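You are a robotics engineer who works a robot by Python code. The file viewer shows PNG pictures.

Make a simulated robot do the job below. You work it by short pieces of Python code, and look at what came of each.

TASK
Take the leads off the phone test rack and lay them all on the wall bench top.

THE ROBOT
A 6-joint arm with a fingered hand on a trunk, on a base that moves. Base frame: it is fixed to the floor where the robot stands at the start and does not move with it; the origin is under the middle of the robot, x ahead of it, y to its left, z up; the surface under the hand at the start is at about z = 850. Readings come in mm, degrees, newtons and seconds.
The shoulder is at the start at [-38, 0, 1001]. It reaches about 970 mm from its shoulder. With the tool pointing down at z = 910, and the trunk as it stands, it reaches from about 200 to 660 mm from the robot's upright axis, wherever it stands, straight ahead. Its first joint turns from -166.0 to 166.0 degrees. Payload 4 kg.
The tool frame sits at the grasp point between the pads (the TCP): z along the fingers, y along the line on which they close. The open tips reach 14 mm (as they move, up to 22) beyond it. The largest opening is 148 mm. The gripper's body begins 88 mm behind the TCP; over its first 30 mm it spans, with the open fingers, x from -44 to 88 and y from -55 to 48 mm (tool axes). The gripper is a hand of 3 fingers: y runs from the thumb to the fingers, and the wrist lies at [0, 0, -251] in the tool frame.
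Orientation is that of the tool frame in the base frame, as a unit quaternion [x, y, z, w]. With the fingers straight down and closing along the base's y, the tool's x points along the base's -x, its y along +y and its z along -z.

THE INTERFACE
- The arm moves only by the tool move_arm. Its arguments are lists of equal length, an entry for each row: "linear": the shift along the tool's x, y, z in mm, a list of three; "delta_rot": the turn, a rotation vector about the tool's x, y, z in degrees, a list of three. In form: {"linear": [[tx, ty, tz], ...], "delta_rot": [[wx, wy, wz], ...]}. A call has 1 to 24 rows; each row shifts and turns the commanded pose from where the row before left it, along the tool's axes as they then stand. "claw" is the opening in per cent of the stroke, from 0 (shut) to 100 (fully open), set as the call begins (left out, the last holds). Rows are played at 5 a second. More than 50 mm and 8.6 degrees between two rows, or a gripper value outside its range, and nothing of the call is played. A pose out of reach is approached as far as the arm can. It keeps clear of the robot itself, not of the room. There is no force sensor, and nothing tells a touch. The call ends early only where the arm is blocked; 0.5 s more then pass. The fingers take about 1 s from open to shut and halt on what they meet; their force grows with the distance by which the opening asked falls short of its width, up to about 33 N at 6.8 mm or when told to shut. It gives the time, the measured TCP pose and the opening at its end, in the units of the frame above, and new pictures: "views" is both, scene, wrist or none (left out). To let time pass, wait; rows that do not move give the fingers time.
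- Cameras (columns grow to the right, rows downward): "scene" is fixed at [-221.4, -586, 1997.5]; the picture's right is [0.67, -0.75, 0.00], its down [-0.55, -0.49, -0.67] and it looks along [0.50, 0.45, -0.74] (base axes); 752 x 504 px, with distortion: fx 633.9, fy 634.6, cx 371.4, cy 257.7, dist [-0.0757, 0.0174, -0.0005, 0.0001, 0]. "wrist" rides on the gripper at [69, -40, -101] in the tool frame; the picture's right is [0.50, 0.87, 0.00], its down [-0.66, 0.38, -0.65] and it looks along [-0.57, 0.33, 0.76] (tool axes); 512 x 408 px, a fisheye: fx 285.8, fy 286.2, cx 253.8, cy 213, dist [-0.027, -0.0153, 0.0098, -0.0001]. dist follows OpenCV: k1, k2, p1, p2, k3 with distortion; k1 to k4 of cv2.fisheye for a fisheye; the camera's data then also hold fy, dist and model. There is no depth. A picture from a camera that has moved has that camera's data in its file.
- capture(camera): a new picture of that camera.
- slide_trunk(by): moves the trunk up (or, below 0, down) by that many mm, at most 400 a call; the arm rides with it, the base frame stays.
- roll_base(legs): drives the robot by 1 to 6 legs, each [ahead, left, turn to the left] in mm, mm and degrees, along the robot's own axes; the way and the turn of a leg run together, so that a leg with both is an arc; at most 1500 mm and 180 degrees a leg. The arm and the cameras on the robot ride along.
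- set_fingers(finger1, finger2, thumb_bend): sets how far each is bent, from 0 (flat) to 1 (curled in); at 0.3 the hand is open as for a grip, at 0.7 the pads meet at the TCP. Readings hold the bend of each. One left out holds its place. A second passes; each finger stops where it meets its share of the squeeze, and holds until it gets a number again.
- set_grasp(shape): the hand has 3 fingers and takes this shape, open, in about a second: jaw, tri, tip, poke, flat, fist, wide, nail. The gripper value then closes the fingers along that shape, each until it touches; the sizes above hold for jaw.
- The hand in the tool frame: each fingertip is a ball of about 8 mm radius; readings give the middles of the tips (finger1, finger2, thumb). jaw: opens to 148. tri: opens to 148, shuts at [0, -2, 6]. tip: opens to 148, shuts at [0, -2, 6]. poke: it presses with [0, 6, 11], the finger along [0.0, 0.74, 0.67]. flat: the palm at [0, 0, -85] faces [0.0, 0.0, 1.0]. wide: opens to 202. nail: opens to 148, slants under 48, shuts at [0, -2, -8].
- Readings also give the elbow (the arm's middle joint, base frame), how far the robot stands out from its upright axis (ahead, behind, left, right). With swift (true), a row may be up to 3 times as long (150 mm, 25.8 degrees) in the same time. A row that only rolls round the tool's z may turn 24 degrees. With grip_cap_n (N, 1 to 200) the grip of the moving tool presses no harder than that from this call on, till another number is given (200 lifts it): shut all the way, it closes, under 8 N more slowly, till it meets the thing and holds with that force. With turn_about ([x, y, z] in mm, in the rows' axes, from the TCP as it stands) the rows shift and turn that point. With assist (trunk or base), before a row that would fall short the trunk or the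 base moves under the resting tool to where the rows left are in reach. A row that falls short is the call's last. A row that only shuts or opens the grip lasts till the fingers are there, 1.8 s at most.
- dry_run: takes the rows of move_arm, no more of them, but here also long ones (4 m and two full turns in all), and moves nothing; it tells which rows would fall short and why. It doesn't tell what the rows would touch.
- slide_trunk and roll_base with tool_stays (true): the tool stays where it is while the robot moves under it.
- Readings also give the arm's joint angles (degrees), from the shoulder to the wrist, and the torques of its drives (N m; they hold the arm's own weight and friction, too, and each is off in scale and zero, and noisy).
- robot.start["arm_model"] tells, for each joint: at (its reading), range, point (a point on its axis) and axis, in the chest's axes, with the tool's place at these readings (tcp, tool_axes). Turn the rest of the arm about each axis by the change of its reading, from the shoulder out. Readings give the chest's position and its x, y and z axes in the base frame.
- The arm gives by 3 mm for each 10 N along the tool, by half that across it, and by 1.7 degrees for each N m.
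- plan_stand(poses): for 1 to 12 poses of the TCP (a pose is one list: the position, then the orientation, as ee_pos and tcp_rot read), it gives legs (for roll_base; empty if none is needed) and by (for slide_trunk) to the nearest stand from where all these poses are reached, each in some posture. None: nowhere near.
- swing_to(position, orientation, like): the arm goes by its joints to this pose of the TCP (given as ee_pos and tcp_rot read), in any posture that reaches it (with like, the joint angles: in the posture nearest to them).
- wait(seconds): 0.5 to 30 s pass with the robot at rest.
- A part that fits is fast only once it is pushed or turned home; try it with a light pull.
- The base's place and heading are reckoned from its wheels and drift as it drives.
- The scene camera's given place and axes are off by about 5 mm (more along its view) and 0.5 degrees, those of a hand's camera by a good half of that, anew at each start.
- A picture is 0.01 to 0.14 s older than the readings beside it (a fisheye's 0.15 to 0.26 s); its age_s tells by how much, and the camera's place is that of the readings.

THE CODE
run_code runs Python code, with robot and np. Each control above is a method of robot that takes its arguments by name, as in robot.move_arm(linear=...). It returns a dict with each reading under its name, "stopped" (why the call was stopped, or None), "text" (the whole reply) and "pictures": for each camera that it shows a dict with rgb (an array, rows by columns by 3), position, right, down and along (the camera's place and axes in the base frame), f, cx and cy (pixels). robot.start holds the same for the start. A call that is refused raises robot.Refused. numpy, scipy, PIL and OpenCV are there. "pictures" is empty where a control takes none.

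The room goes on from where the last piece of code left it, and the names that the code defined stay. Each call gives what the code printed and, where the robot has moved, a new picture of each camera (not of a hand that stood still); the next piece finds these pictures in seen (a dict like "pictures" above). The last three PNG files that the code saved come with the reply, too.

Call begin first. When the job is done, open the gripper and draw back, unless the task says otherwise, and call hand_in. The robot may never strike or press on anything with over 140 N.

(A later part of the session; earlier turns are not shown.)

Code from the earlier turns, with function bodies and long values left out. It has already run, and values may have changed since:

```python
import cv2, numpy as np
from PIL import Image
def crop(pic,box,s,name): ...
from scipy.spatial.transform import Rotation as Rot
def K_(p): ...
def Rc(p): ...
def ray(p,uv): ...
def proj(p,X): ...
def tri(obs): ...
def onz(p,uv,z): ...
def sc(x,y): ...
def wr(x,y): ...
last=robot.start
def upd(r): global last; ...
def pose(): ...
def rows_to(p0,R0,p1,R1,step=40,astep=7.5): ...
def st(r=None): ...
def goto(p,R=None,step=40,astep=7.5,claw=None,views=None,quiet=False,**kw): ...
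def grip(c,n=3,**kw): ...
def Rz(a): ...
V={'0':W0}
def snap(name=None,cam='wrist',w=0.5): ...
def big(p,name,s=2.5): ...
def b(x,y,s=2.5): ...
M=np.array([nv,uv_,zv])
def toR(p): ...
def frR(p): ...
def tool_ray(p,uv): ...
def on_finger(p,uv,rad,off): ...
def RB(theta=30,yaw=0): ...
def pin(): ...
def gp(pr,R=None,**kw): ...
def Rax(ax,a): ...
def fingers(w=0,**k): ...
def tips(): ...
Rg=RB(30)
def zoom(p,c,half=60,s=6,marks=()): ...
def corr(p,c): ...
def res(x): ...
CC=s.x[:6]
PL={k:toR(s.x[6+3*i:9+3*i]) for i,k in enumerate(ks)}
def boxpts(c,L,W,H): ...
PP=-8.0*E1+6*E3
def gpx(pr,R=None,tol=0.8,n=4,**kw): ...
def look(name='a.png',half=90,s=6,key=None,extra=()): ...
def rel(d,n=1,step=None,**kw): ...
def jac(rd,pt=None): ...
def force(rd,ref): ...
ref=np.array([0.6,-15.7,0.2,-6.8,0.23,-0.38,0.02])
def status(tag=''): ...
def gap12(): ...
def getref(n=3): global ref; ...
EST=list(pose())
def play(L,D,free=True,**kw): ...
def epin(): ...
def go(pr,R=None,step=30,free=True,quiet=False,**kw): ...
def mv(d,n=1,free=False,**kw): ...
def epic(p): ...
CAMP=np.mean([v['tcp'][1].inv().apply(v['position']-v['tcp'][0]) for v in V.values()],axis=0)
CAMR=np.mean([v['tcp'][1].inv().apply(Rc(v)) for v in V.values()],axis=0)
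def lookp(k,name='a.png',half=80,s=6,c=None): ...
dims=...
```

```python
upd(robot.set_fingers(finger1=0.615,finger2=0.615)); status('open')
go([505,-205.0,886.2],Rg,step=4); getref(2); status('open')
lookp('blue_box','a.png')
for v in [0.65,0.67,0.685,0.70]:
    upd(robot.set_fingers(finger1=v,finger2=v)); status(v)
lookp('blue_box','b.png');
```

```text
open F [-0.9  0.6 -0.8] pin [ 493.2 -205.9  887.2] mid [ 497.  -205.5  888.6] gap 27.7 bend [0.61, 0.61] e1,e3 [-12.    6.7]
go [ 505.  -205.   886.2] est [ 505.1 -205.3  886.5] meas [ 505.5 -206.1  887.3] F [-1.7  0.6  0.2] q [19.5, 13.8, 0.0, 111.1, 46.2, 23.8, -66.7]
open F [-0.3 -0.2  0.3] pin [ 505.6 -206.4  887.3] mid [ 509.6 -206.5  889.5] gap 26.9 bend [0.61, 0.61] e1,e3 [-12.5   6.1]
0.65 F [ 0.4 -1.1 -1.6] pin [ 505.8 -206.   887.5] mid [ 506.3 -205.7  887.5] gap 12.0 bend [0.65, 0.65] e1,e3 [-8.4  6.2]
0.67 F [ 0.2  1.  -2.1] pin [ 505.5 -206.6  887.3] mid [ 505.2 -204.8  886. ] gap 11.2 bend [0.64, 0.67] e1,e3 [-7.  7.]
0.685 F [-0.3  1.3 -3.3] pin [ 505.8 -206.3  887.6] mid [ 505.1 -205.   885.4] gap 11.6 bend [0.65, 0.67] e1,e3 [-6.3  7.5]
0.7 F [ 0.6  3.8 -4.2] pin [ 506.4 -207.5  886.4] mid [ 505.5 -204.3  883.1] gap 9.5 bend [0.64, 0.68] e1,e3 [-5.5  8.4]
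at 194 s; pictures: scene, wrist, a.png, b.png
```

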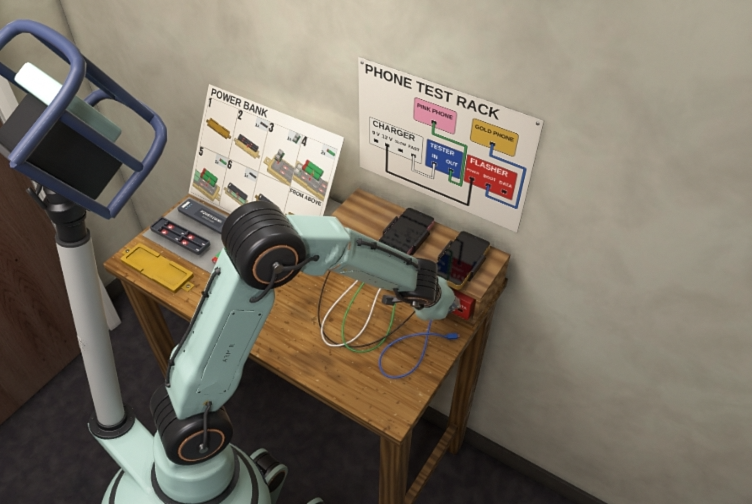

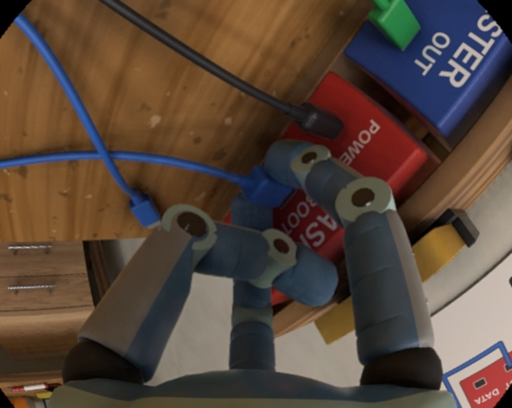

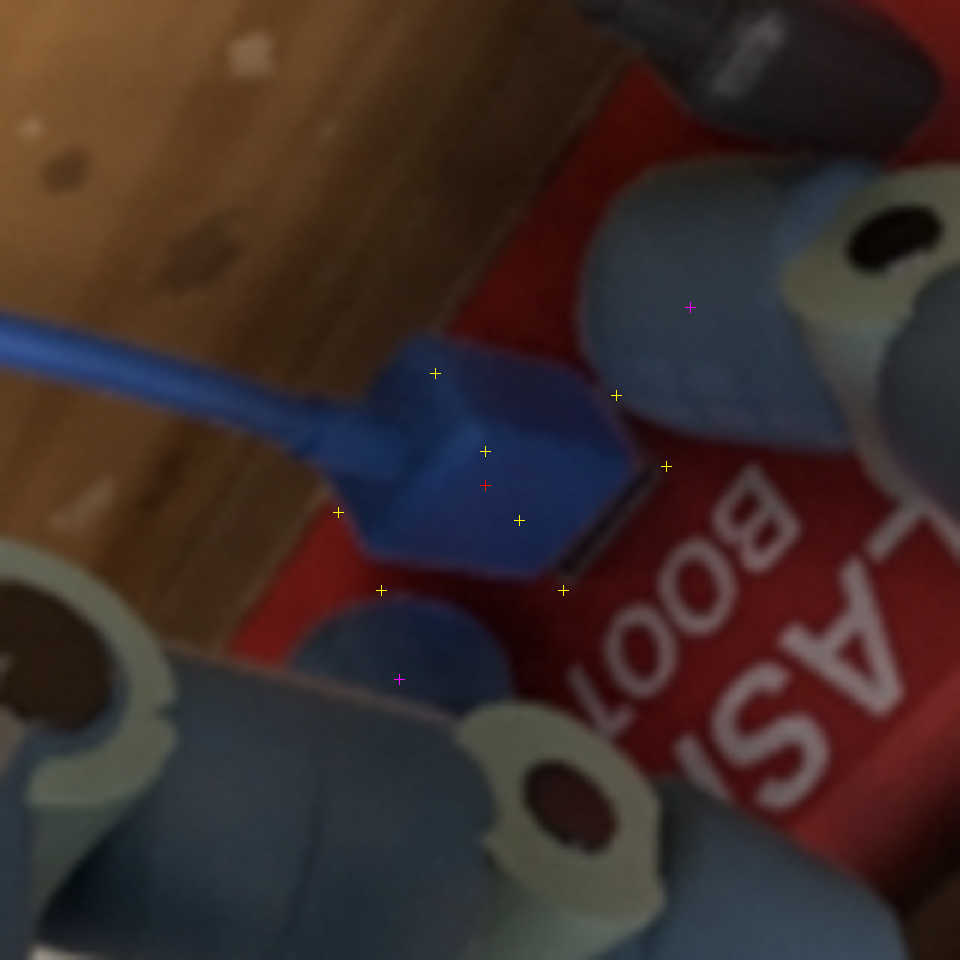

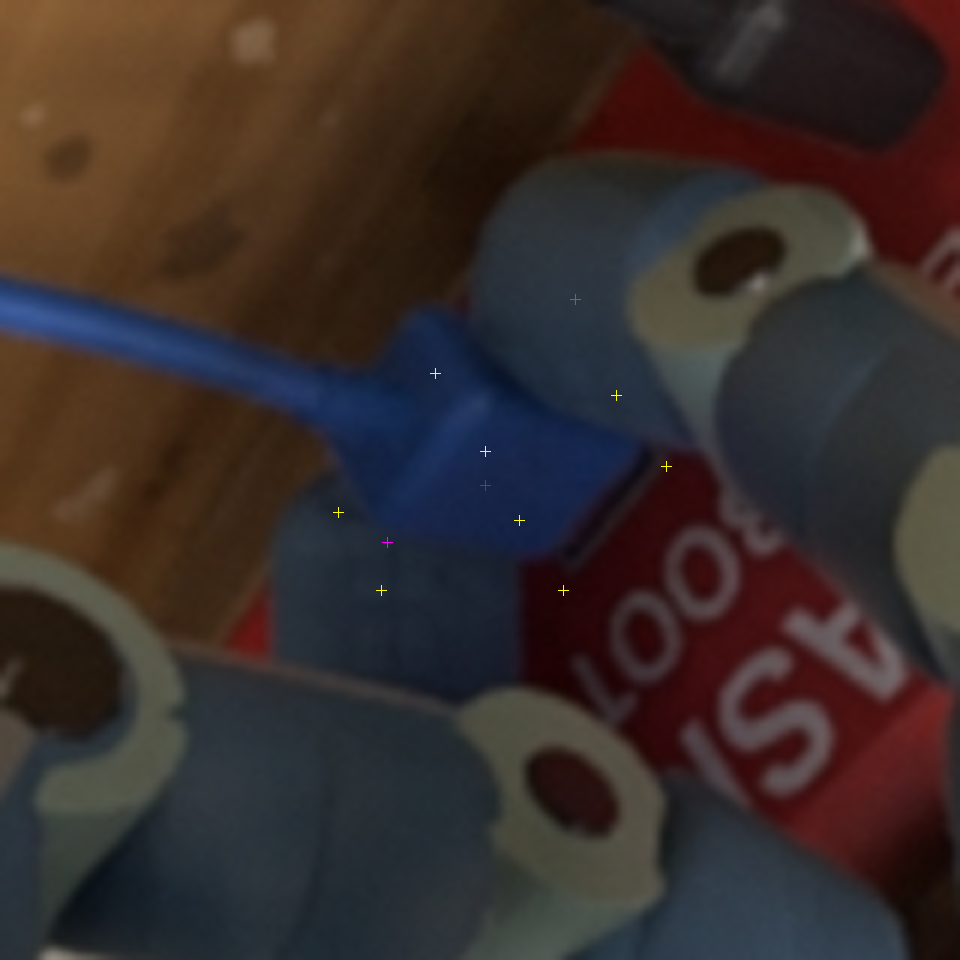

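```python
mv([1.5,-1,1.5]); status('relieve')
mv([2,-1,0.5]); status('relieve')
for i in range(9):
    mv([-2,0,0]); status(i)
    if gap12()<7 or (i>3 and force(last,ref)[0]>-2): break
lookp('blue_box','b.png');
```

```text
relieve F [-0.7  2.4 -0.2] pin [ 506.3 -206.9  889.2] mid [ 504.5 -202.4  885.3] gap 8.3 bend [0.63, 0.69] e1,e3 [-4.5  8.5]
relieve F [ 3.1  2.3 -1.2] pin [ 508.6 -208.1  888.9] mid [ 506.  -203.5  884.7] gap 9.4 bend [0.63, 0.7] e1,e3 [-3.6  8.3]
0 F [ 0.2  2.6 -1.5] pin [ 508.1 -208.2  890.5] mid [ 505.7 -203.7  886. ] gap 9.4 bend [0.63, 0.7] e1,e3 [-3.6  8.7]
1 F [-3.2  2.8 -0.2] pin [ 504.8 -208.5  889.3] mid [ 503.1 -203.6  885.8] gap 8.7 bend [0.63, 0.69] e1,e3 [-4.7  8.2]
2 F [-4.7  2.6  0.3] pin [ 503.9 -209.3  889.1] mid [ 503.9 -203.8  885.9] gap 8.4 bend [0.62, 0.69] e1,e3 [-6.3  8.8]
3 F [-6.4  3.8  1.2] pin [ 504.3 -207.5  889.6] mid [ 504.9 -202.1  886.6] gap 8.4 bend [0.62, 0.69] e1,e3 [-7.   8.9]
4 F [-7.5  3.7  0.5] pin [ 500.9 -208.4  887.9] mid [ 502.3 -202.6  885.7] gap 9.1 bend [0.62, 0.69] e1,e3 [-8.2  8.6]
5 F [-7.6  2.1  0.8] pin [ 499.  -207.4  889.6] mid [ 500.8 -200.9  887. ] gap 9.2 bend [0.61, 0.69] e1,e3 [-8.2  9.1]
6 F [-0.3  0.2 -0.5] pin [ 495.1 -206.3  889.3] mid [ 494.  -197.6  886.1] gap 11.2 bend [0.61, 0.71] e1,e3 [-5.3  8.2]
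at 199 s; pictures: scene, wrist, b.png
```

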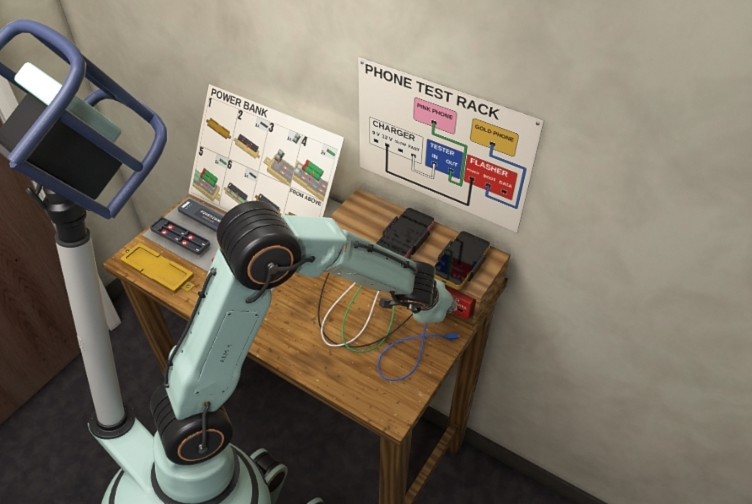

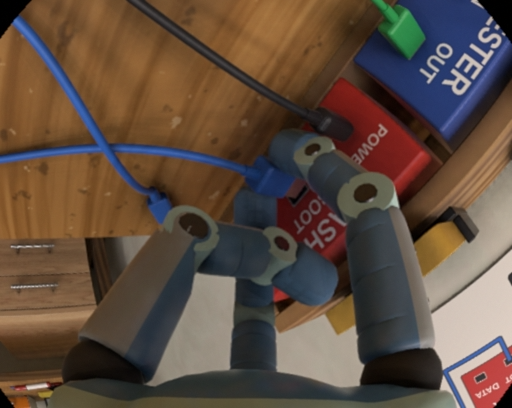

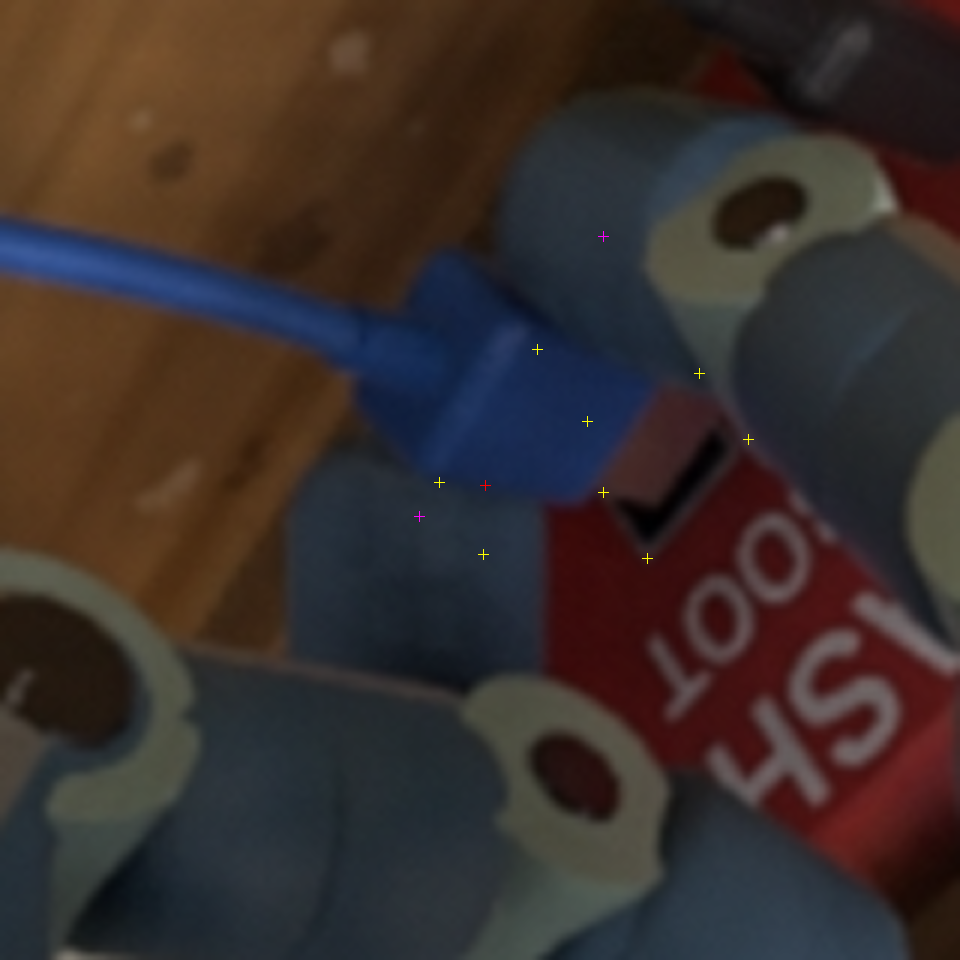

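```python
mv([-25,0,0],4); status()
def topmap(p,name=None,z=853,n0=150,n1=600,u0=-330,u1=260,s=2,cc=None):
    nn,uu=np.meshgrid(np.arange(n1,n0,-1/s),np.arange(u1,u0,-1/s),indexing='ij')
    Pw=np.stack([nn,uu,np.full_like(nn,z)],-1).reshape(-1,3)@M
    uv=proj(p,Pw).reshape(nn.shape+(2,)).astype(np.float32)
    im=cv2.remap(p['rgb'],uv[...,0],uv[...,1],cv2.INTER_CUBIC)
    for n in range(200,n1,100):
        for u in range(-300,u1,100):
            c=(int((u1-u)*s),int((n1-n)*s)); cv2.drawMarker(im,c,(255,255,0),cv2.MARKER_CROSS,8,1); cv2.putText(im,f'{n},{u}',(c[0]+3,c[1]-3),0,0.38,(255,255,0),1)
    if name: Image.fromarray(im).save(name)
    return im
topmap(snap(cam='scene'),'a.png');
```

```text
F [ 2.1  0.5 -4.4] pin [ 469.9 -207.2  889.3] mid [ 468.2 -198.8  886.4] gap 10.3 bend [0.61, 0.71] e1,e3 [-5.1  7.7]
at 201 s; pictures: scene, wrist, a.png
```

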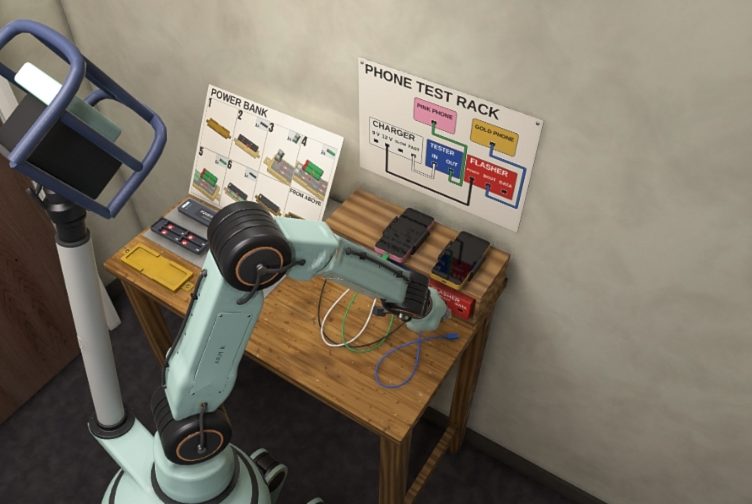

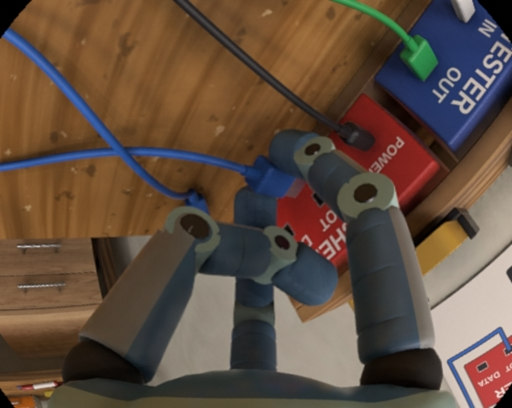

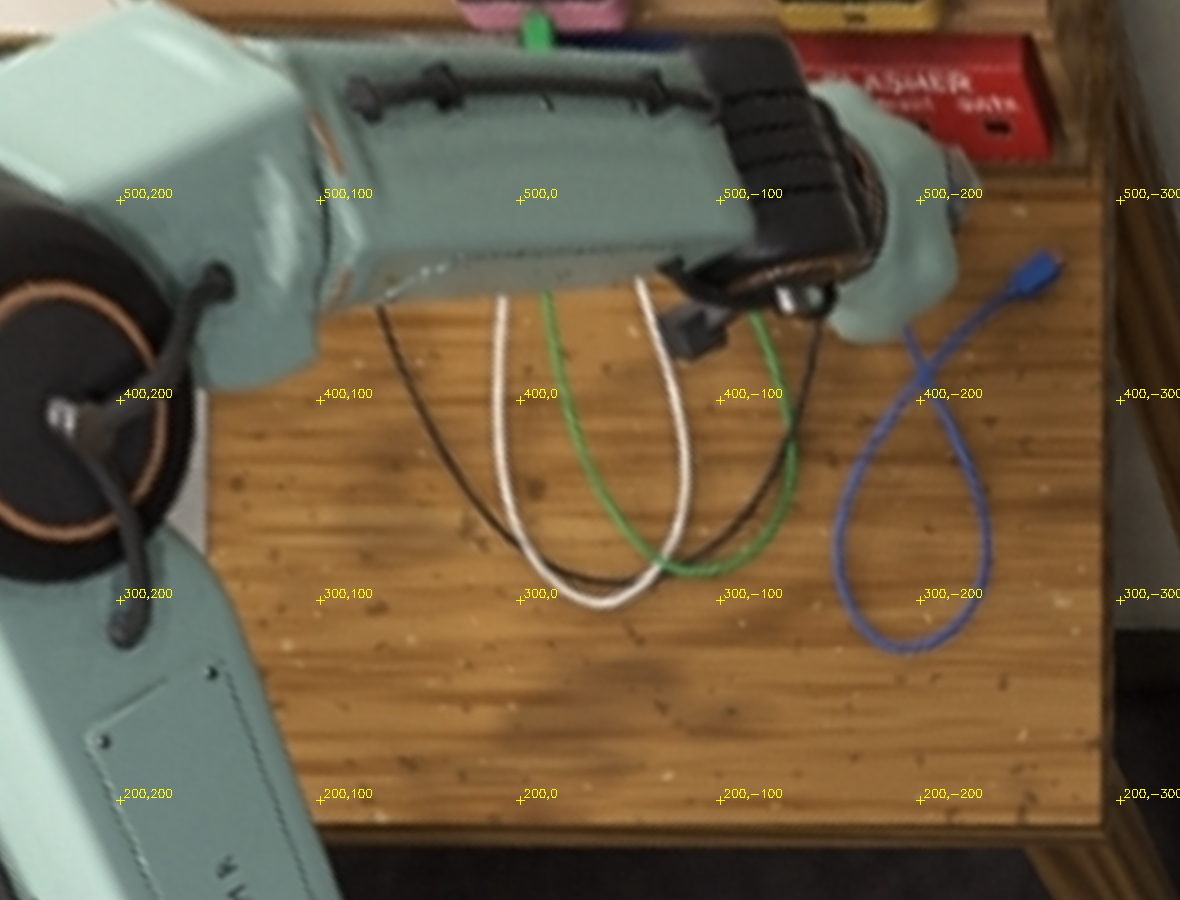

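```python
go([452,-213,875],step=10); status()
go([450,-213,863.5],step=4); status()
upd(robot.set_fingers(finger1=0.59,finger2=0.61)); status()
go([450,-213,900],step=15)
go([455,-150,1000],Rg)
go([470,-53.4,1000],Rg)
topmap(snap(cam='scene'),'a.png');
```

```text
go [ 452. -213.  875.] est [ 452.1 -212.7  874.6] meas [ 452.5 -212.2  873.8] F [ 0.8  0.5 -2.8] q [24.0, 10.5, 0.0, 120.2, 59.2, 23.0, -83.8]
 F [ 0.8  0.5 -2.8] pin [ 452.5 -212.2  873.8] mid [ 450.8 -203.8  870.9] gap 10.3 bend [0.61, 0.71] e1,e3 [-5.1  7.7]
go [ 450.  -213.   863.5] est [ 450.  -213.2  863.4] meas [ 449.9 -213.6  863.2] F [ 1.5  0.1 -4. ] q [24.2, 11.5, 0.0, 120.7, 62.6, 22.4, -87.5]
 F [ 1.5  0.1 -4. ] pin [ 449.9 -213.6  863.2] mid [ 448.  -214.3  859.3] gap 10.7 bend [0.66, 0.66] e1,e3 [-4.3  8.4]
 F [ 1.5  0.6 -2.9] pin [ 449.9 -213.6  863.1] mid [ 453.8 -212.   865.1] gap 29.1 bend [0.59, 0.61] e1,e3 [-12.3   6.2]
go [ 450. -213.  900.] est [ 450.2 -212.4  900.2] meas [ 450.5 -211.1  900.7] F [ 4.   0.9 -5.6] q [24.4, 7.5, 0.0, 119.2, 52.0, 25.5, -76.3]
go [ 455. -150. 1000.] est [ 455.1 -150.1 1000.1] meas [ 455.3 -150.4 1000.4] F [ 5.9  0.1 -6.8] q [16.7, -5.0, 0.0, 116.2, 28.3, 33.2, -44.9]
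go [ 470.   -53.4 1000. ] est [ 469.9  -53.7 1000. ] meas [469.8 -54.6 999.9] F [ 6.5 -0.5 -8.4] q [0.2, -7.3, 0.0, 118.4, 9.3, 28.1, -16.0]
at 208 s; pictures: scene, wrist, a.png
```

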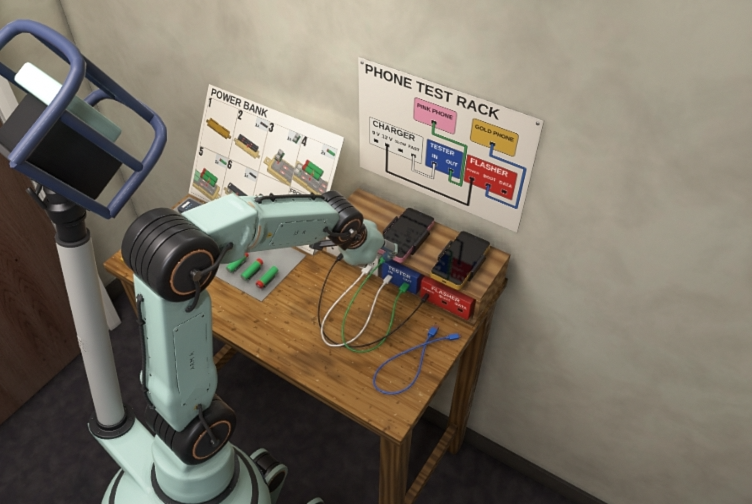

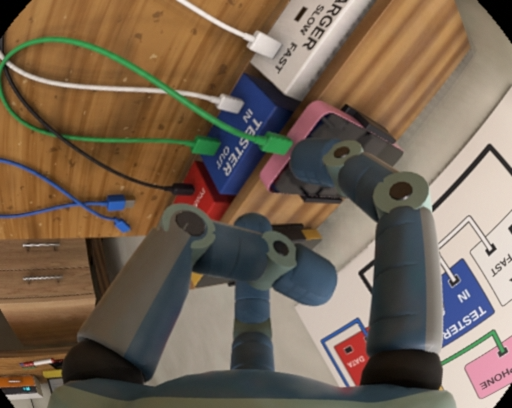

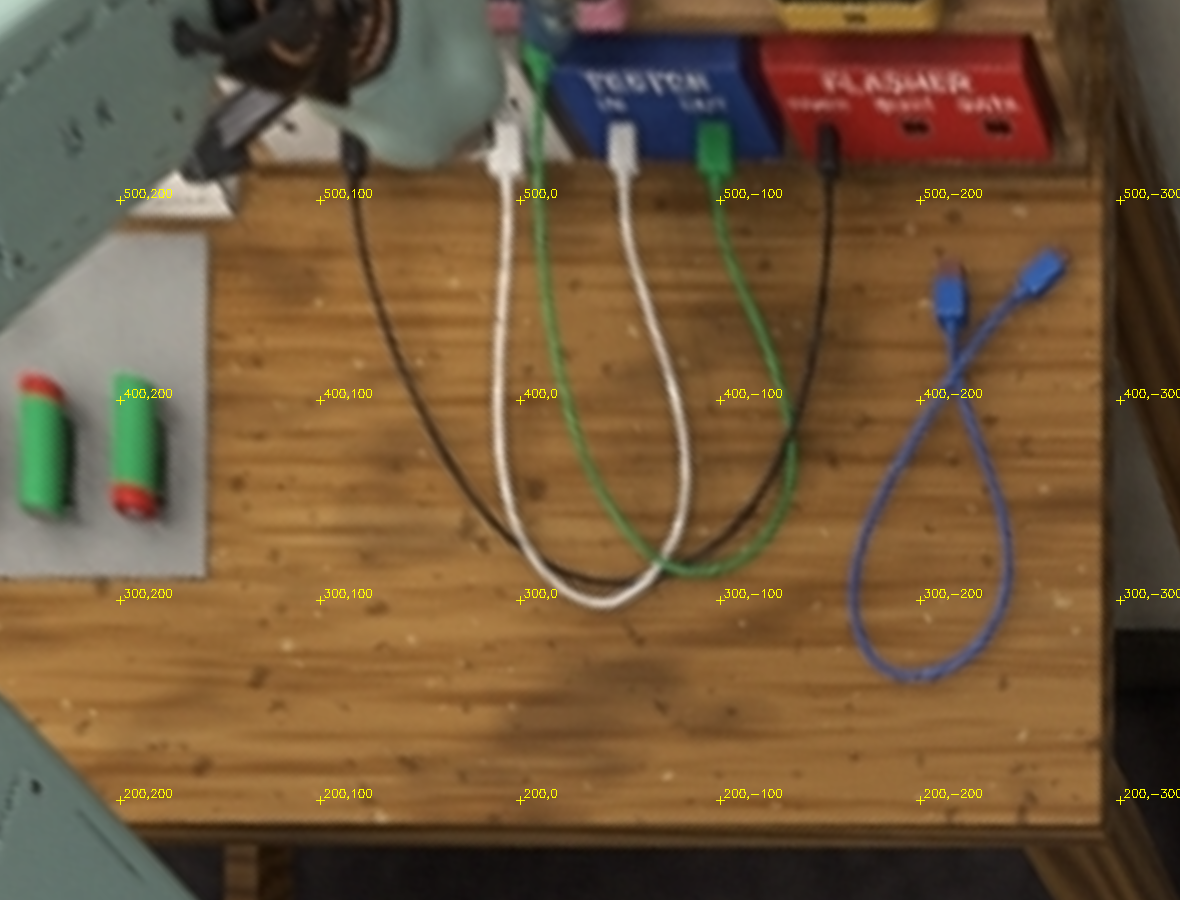

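```python
upd(robot.set_fingers(finger1=0.625,finger2=0.625))
go([488,-53.4,985],Rg);go([495,-53.4,972],Rg);go([499,-53.4,962],Rg,step=6);go([502,-53.4,953.5],Rg,step=5)
lookp('green_ph');
```

```text
go [488.  -53.4 985. ] est [487.8 -53.5 984.9] meas [487.4 -53.8 984.8] F [ 5.9  0.2 -6.4] q [-0.4, -3.6, 0.0, 116.7, 9.9, 26.3, -16.8]
go [495.  -53.4 972. ] est [494.7 -53.3 971.5] meas [494.  -53.2 970.3] F [ 6.6  0.1 -7.1] q [-0.4, -1.7, 0.0, 116.6, 10.5, 24.5, -17.5]
go [499.  -53.4 962. ] est [498.9 -53.5 962.2] meas [498.8 -53.9 962.6] F [ 6.5 -0.3 -7.1] q [-0.7, -0.4, 0.0, 116.6, 10.0, 23.1, -16.4]
go [502.  -53.4 953.5] est [502.3 -53.2 953.7] meas [503.1 -52.7 954.1] F [ 5.4  0.  -5.8] q [-0.9, 0.8, 0.0, 116.6, 10.2, 21.8, -16.5]
at 213 s; pictures: scene, wrist, a.png
```

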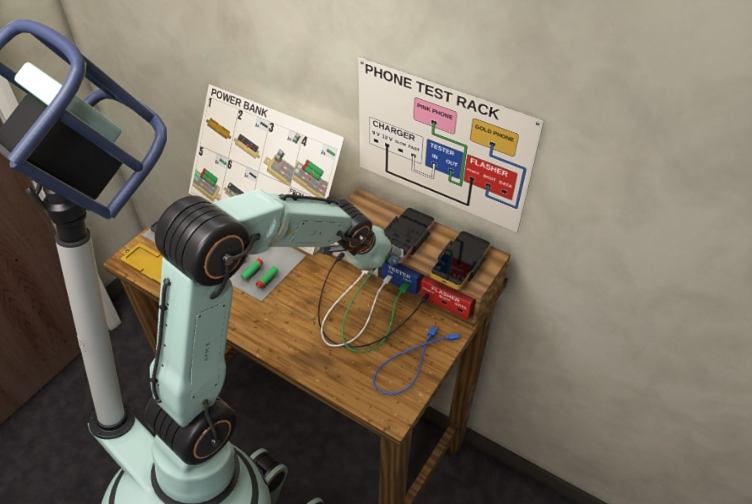

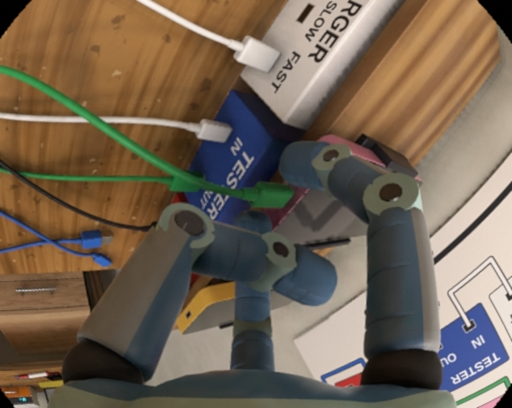

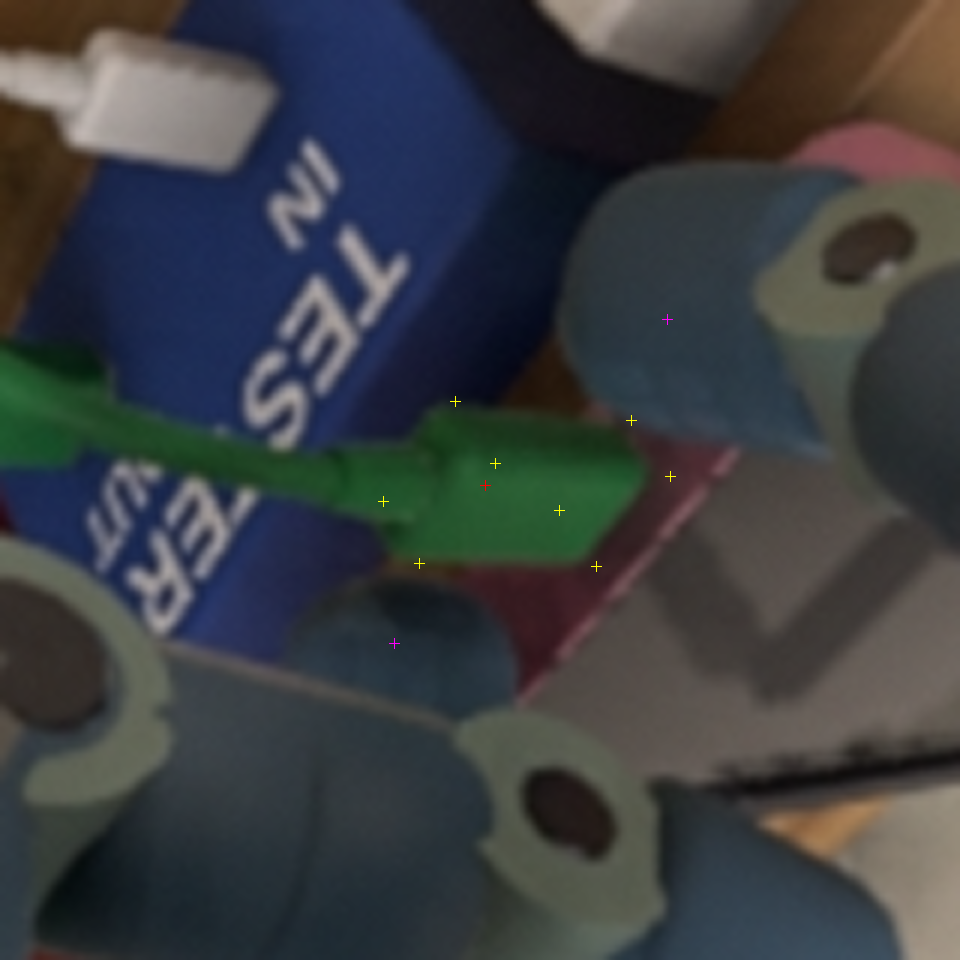

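```python
go([505.5,-54,953.0],Rg,step=4); getref(3); status('open')
upd(robot.set_fingers(finger1=0.67,finger2=0.67)); status('touch')
upd(robot.set_fingers(finger1=0.74,finger2=0.74)); status('closed')
for i in range(2):
    mv([2.5,0,0]); status('push')
upd(robot.set_fingers(finger1=0.74,finger2=0.74)); status('again')
lookp('green_ph','a.png');
```

```text
go [505.5 -54.  953. ] est [505.7 -53.7 953. ] meas [506.  -53.1 953. ] F [ 5.  -0.5 -6.1] q [-0.9, 1.3, 0.0, 116.2, 10.3, 21.8, -16.6]
open F [ 0.1 -0.1  0.1] pin [506.1 -53.  953.1] mid [508.9 -52.4 954.3] gap 22.3 bend [0.62, 0.62] e1,e3 [-11.1   6.5]
touch F [-1.9 -0.6 -0.5] pin [506.6 -52.7 952.2] mid [505.5 -52.8 951.4] gap 8.6 bend [0.67, 0.67] e1,e3 [-6.7  6.2]
closed F [-4.9 -0.2 -1. ] pin [506.2 -53.1 953.2] mid [502.5 -52.7 951.3] gap 8.6 bend [0.68, 0.68] e1,e3 [-3.8  5.8]
push F [-3.  -0.8  0. ] pin [509.2 -53.3 954.6] mid [505.6 -52.5 952.7] gap 7.8 bend [0.68, 0.68] e1,e3 [-3.9  5.8]
push F [-0.8 -0.1  0.6] pin [510.2 -52.8 953.5] mid [505.1 -52.6 950. ] gap 6.3 bend [0.68, 0.68] e1,e3 [-1.8  6.4]
again F [-1.  -0.2  0.3] pin [510.6 -52.9 953.4] mid [505.6 -52.8 950.8] gap 6.6 bend [0.69, 0.69] e1,e3 [-2.3  5.7]
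at 220 s; pictures: scene, wrist, a.png
```

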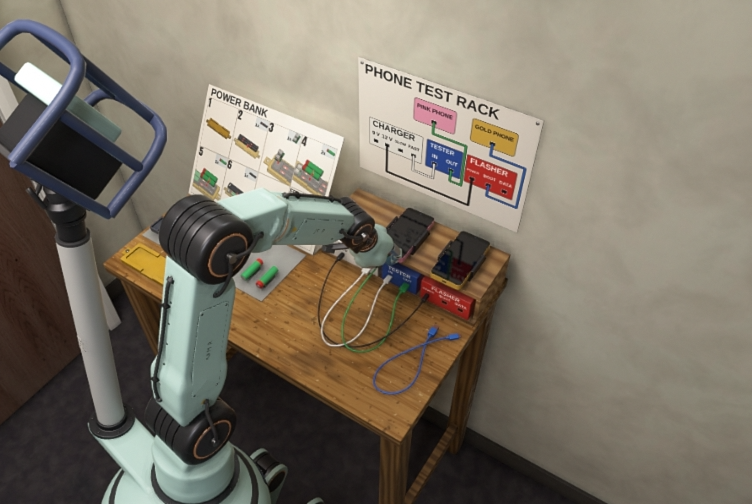

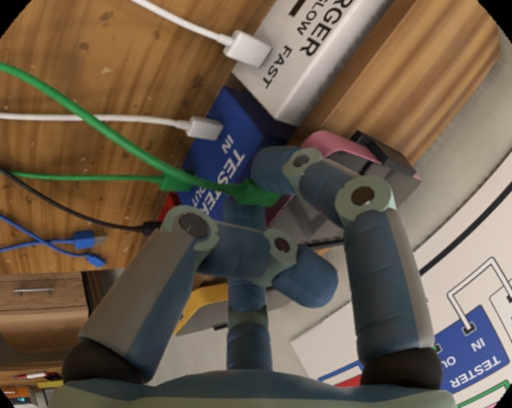

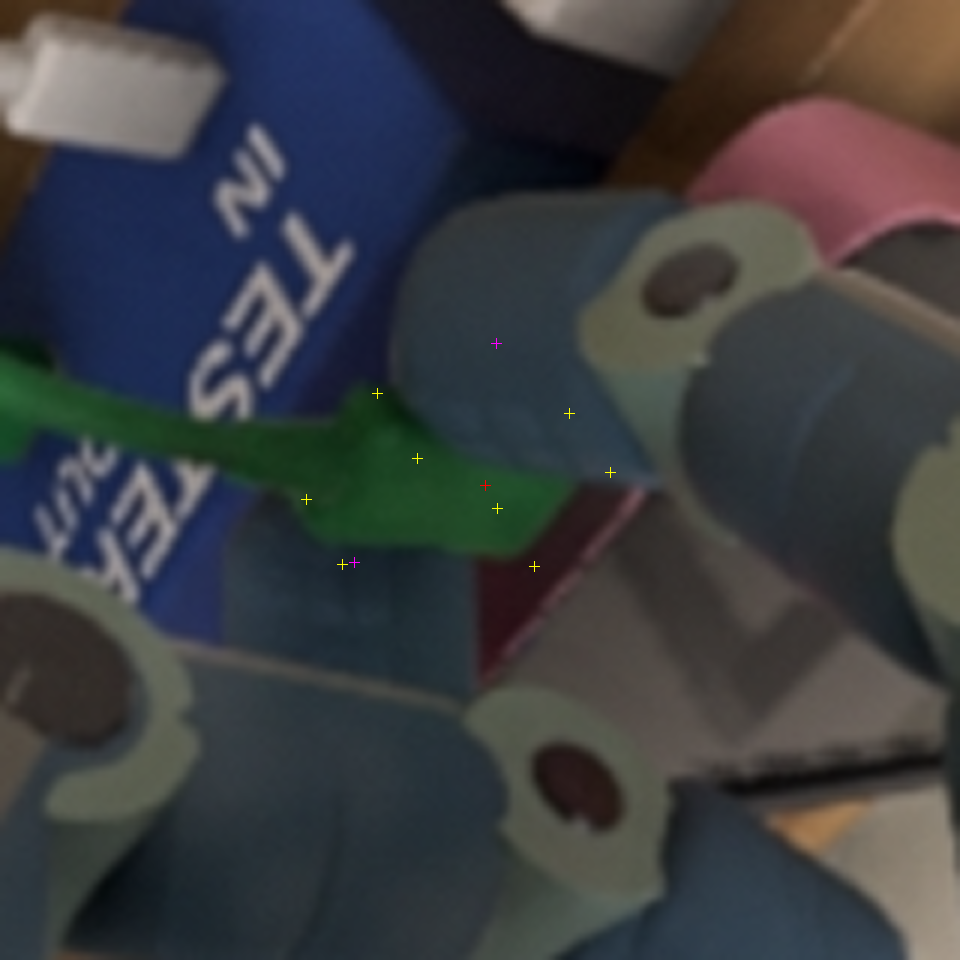

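```python
def pull(n=10,dz=0.2,gmin=3):
    peak=0
    for i in range(n):
        mv([-2,0,dz]); status(i); f=force(last,ref)[0]; peak=min(peak,f)
        if gap12()<gmin or (peak<-5 and f>-2.5): break
pull(9,0.25)
lookp('green_ph','a.png');
```

```text
0 F [-3.8 -0.5  0.2] pin [510.  -52.7 953.6] mid [504.8 -52.5 950.4] gap 6.4 bend [0.68, 0.69] e1,e3 [-1.9  6.2]
1 F [-6.1 -0.2  0.7] pin [507.7 -52.7 954.3] mid [503.2 -52.2 951.4] gap 7.3 bend [0.68, 0.68] e1,e3 [-2.6  6.3]
2 F [-6.1 -0.  -0.6] pin [507.4 -53.7 954.4] mid [504.1 -52.8 952.1] gap 7.1 bend [0.68, 0.68] e1,e3 [-4.   6.4]
3 F [-8.4 -0.2  0.3] pin [506.1 -52.8 954.1] mid [503.8 -52.5 952.5] gap 5.8 bend [0.67, 0.68] e1,e3 [-5.2  6.2]
4 F [-7.3  0.  -0.1] pin [504.6 -53.3 954.1] mid [502.3 -53.1 952.5] gap 5.8 bend [0.67, 0.68] e1,e3 [-5.2  6.2]
5 F [-1.1 -0.3  1. ] pin [499.  -54.1 954.7] mid [493.6 -53.7 952. ] gap 7.3 bend [0.68, 0.69] e1,e3 [-2.   5.7]
at 224 s; pictures: scene, wrist, a.png
```

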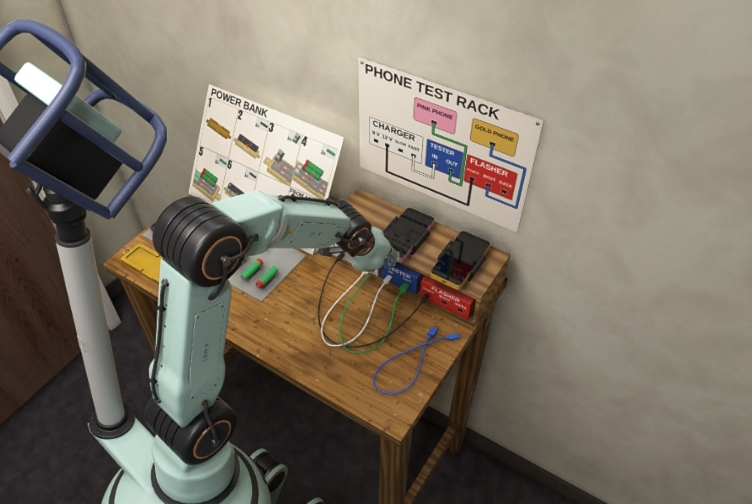

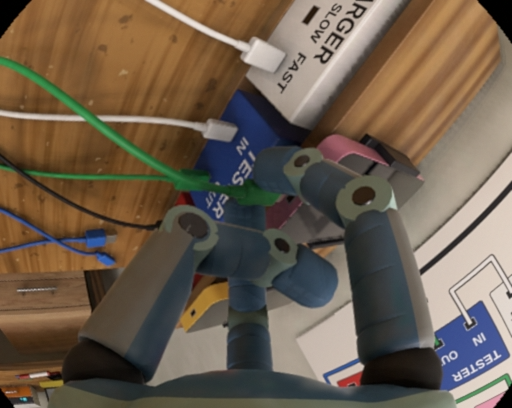

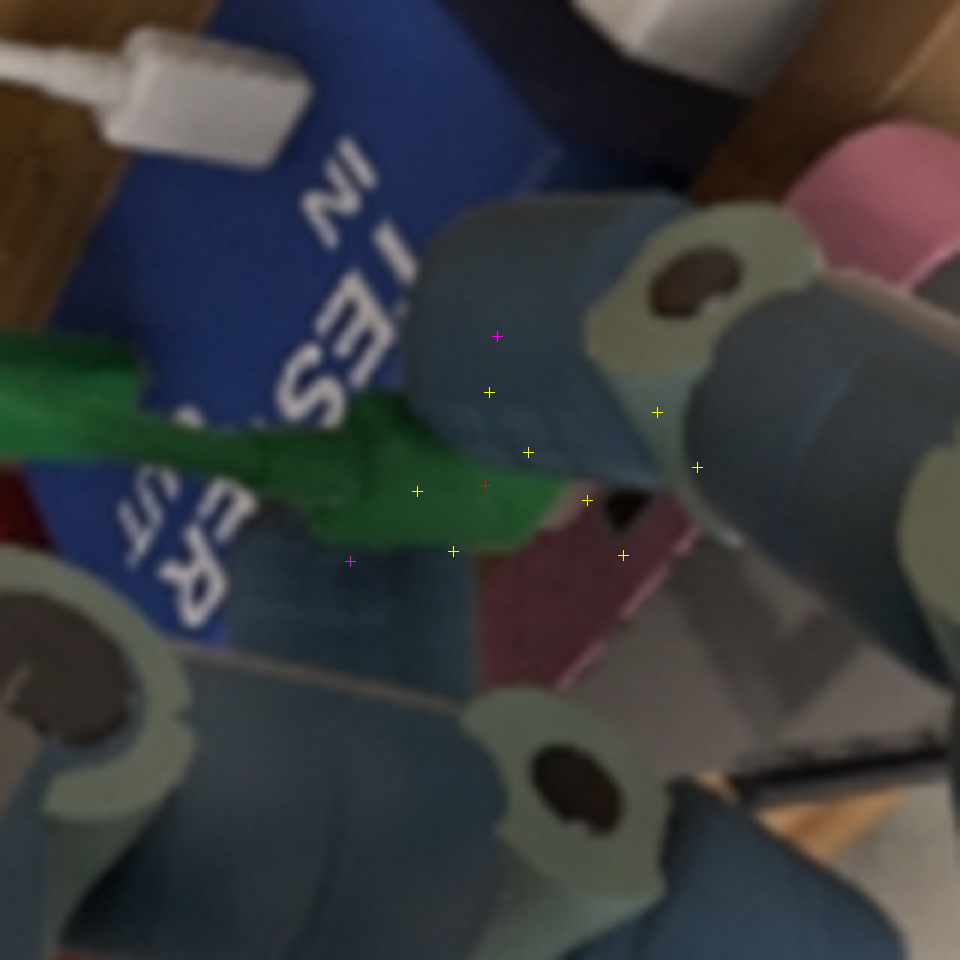

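```python
mv([-20,0,0],3); status()
R20=RB(18)
go([455,-85,915],R20,step=12); status()
go([440,-96,882],R20,step=10); status()
p=snap();big(p,'a.png',2)
```

```text
F [ 0.3 -0.8 -1. ] pin [479.2 -53.8 954.7] mid [473.8 -53.4 952. ] gap 7.3 bend [0.68, 0.69] e1,e3 [-2.   5.7]
go [455. -85. 915.] est [455.3 -85.2 915. ] meas [455.8 -85.8 915. ] F [-1.6  0.1  1.3] q [4.0, 3.0, 0.0, 116.5, 8.8, 31.8, -19.6]
 F [-1.6  0.1  1.3] pin [455.8 -85.8 915. ] mid [450.  -85.4 913.5] gap 7.3 bend [0.68, 0.69] e1,e3 [-2.   5.7]
go [440. -96. 882.] est [440.2 -95.9 882. ] meas [440.5 -95.7 881.9] F [-2.  -0.6  1.5] q [5.9, 4.7, 0.0, 121.0, 12.7, 26.0, -25.1]
 F [-2.  -0.6  1.5] pin [440.5 -95.7 881.9] mid [434.7 -95.4 880.4] gap 7.3 bend [0.68, 0.69] e1,e3 [-2.   5.7]
at 228 s; pictures: scene, wrist, a.png
```

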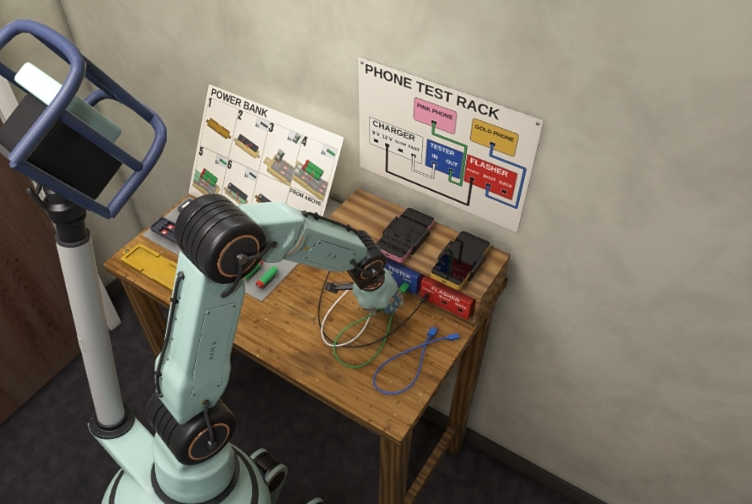

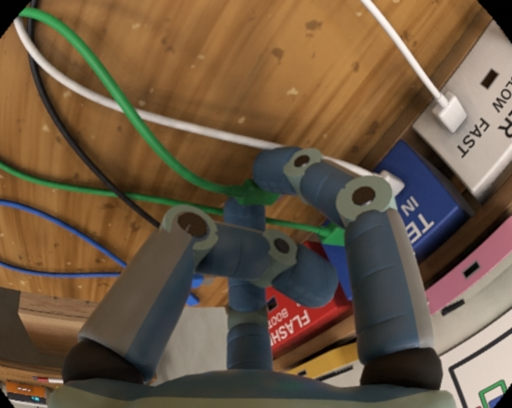

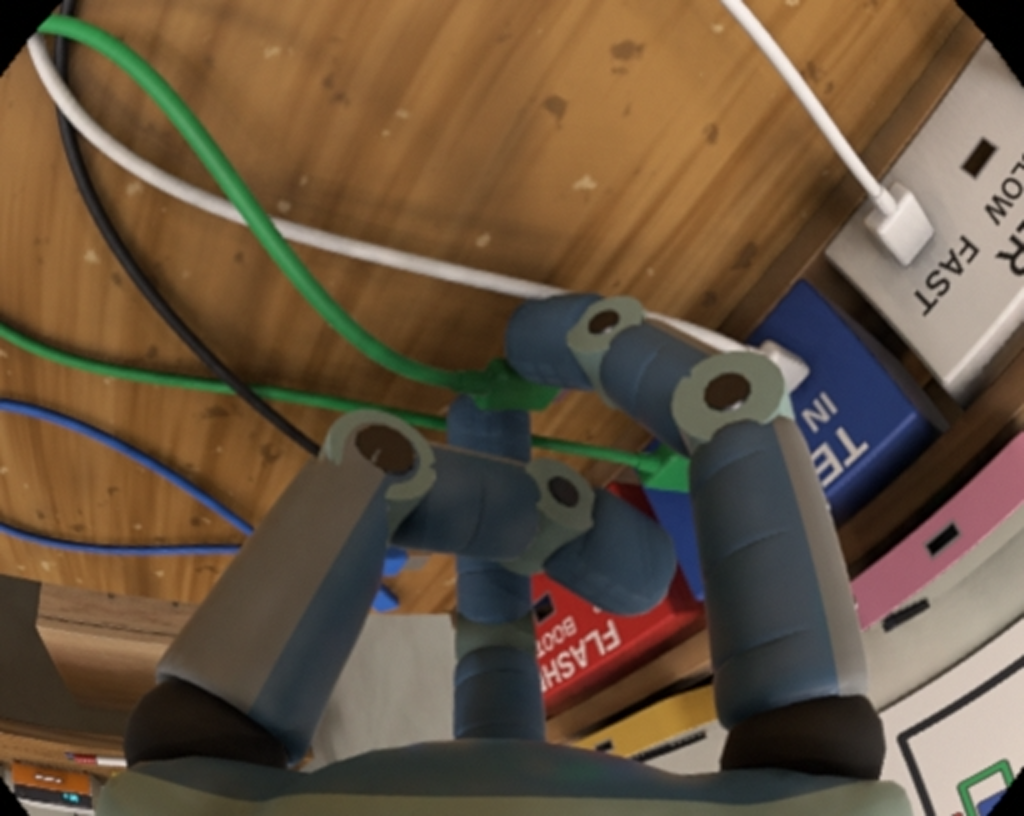

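```python
go([442,-98,862],R20,step=6); status()
upd(robot.set_fingers(finger1=0.635,finger2=0.635)); status()
go([442,-98,905],R20,step=15)
upd(robot.set_fingers(finger1=0.615,finger2=0.615))
Rg=RB(27)
go([478,-108.6,925],Rg,step=15);go([490,-108.6,905],Rg,step=10);go([497,-108.6,894],Rg,step=8);go([502,-108.6,887],Rg,step=5)
lookp('green_box');
```

```text
go [442. -98. 862.] est [442.4 -98.4 862.1] meas [443.4 -99.2 862.4] F [-2.  -0.3  1.8] q [6.4, 7.3, 0.0, 121.2, 15.3, 23.7, -28.1]
 F [-2.  -0.3  1.8] pin [443.4 -99.2 862.4] mid [437.6 -98.8 860.8] gap 7.3 bend [0.68, 0.69] e1,e3 [-2.   5.7]
 F [-1.2 -0.1  1.2] pin [443.1 -99.3 862.3] mid [444.6 -99.1 862.6] gap 20.6 bend [0.63, 0.63] e1,e3 [-9.6  6.2]
go [442. -98. 905.] est [441.7 -97.8 904.7] meas [441.1 -97.2 903.9] F [-2.3 -0.5  2. ] q [6.4, 2.8, 0.0, 119.0, 12.2, 30.2, -24.7]
go [ 478.  -108.6  925. ] est [ 478.2 -108.9  925.1] meas [ 478.6 -109.6  925.4] F [-0.8 -0.2  1.4] q [8.0, 2.8, 0.0, 118.2, 22.7, 23.5, -35.4]
go [ 490.  -108.6  905. ] est [ 489.5 -108.3  905.1] meas [ 488.5 -107.7  905.5] F [-2.1 -0.5  2.2] q [7.3, 6.0, 0.0, 117.6, 24.4, 20.9, -36.8]
go [ 497.  -108.6  894. ] est [ 497.  -108.4  893.8] meas [ 496.8 -108.   893.5] F [-1.1  0.4  1.3] q [6.9, 8.2, 0.0, 116.7, 25.2, 19.7, -37.4]
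go [ 502.  -108.6  887. ] est [ 502.1 -108.5  887.2] meas [ 502.3 -108.1  887.7] F [-3.  -0.6  3.7] q [6.8, 9.3, 0.0, 116.1, 25.7, 19.1, -37.9]
at 237 s; pictures: scene, wrist, a.png
```

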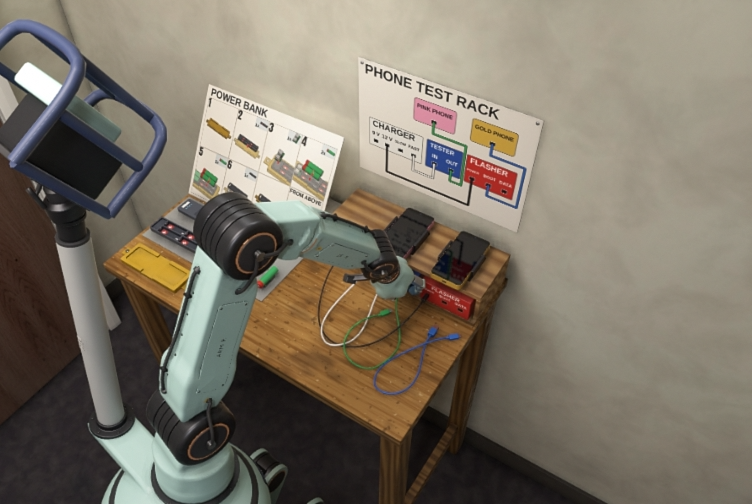

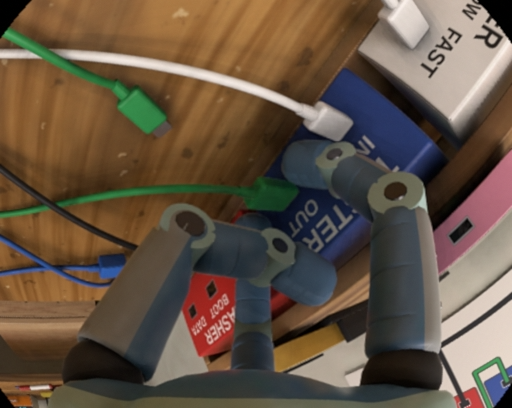

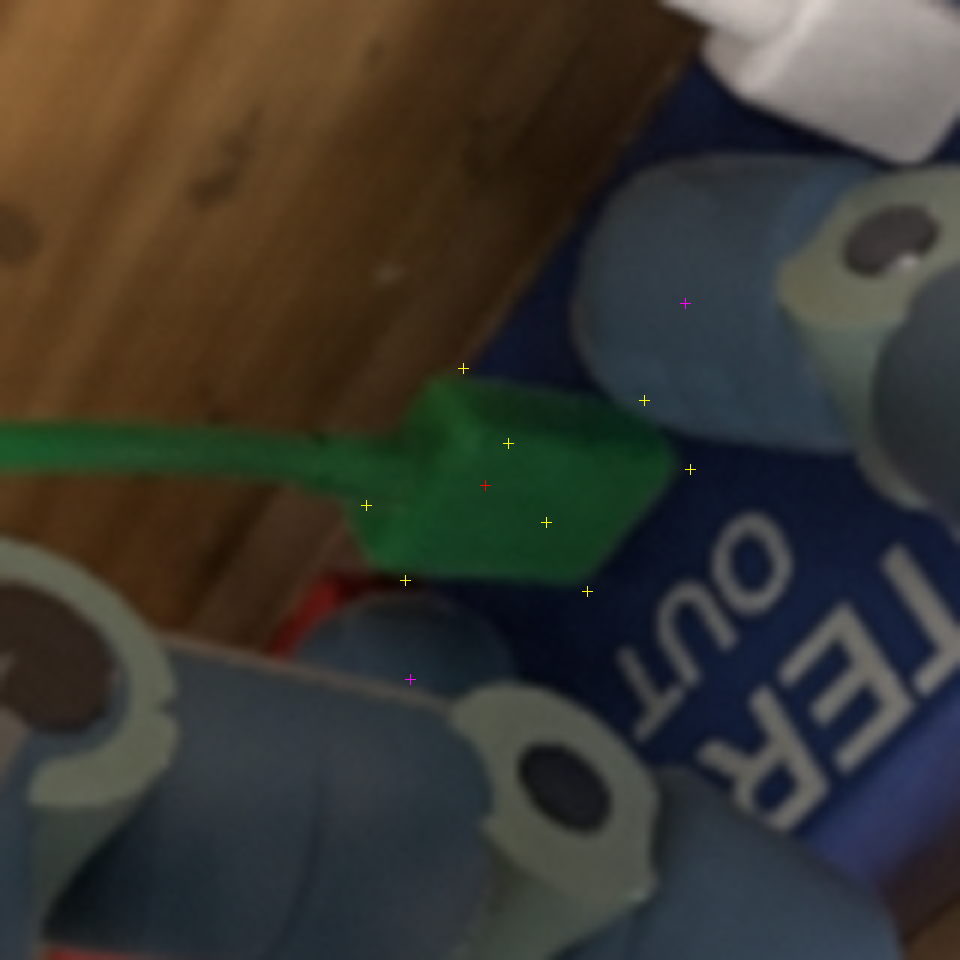

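```python
def pinch(k,pr,touch,firm,push=2):
    go(pr,step=4); getref(3); status('open')
    upd(robot.set_fingers(finger1=touch,finger2=touch)); status('touch')
    upd(robot.set_fingers(finger1=firm,finger2=firm)); status('closed')
    for i in range(push):
        mv([2.5,0,0]); status('push')
    upd(robot.set_fingers(finger1=firm,finger2=firm)); status('again')
    lookp(k,'a.png')
pinch('green_box',[505.5,-108.8,887],0.65,0.73)
```

```text
go [ 505.5 -108.8  887. ] est [ 505.3 -108.7  887. ] meas [ 504.7 -108.6  887.1] F [-2.4 -0.1  2.8] q [6.7, 9.7, 0.0, 115.6, 25.5, 19.1, -37.7]
open F [ 0.8  0.1 -0.1] pin [ 505.2 -107.8  886. ] mid [ 508.  -107.   888.8] gap 25.2 bend [0.62, 0.62] e1,e3 [-11.8   4.8]
touch F [-2.5 -0.6  0.5] pin [ 505.3 -108.3  887. ] mid [ 505.9 -108.5  889.6] gap 13.2 bend [0.66, 0.65] e1,e3 [-9.8  4. ]
closed F [-3.7 -1.  -4.5] pin [ 506.5 -108.5  889.1] mid [ 504.2 -109.4  883.9] gap 10.7 bend [0.66, 0.66] e1,e3 [-3.6  9.6]
push F [-1.8 -0.7 -3.7] pin [ 507.5 -108.1  888.9] mid [ 504.4 -108.5  884.1] gap 11.1 bend [0.66, 0.66] e1,e3 [-3.1  8.9]
push F [-0.3 -0.2 -4.2] pin [ 509.  -108.9  887.9] mid [ 504.2 -109.1  883.2] gap 10.7 bend [0.66, 0.66] e1,e3 [-1.6  8.1]
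again F [-1.8 -0.4 -0.8] pin [ 508.7 -108.6  885.5] mid [ 504.7 -108.9  882. ] gap 10.8 bend [0.67, 0.67] e1,e3 [-2.9  7.3]
at 244 s; pictures: scene, wrist, a.png
```

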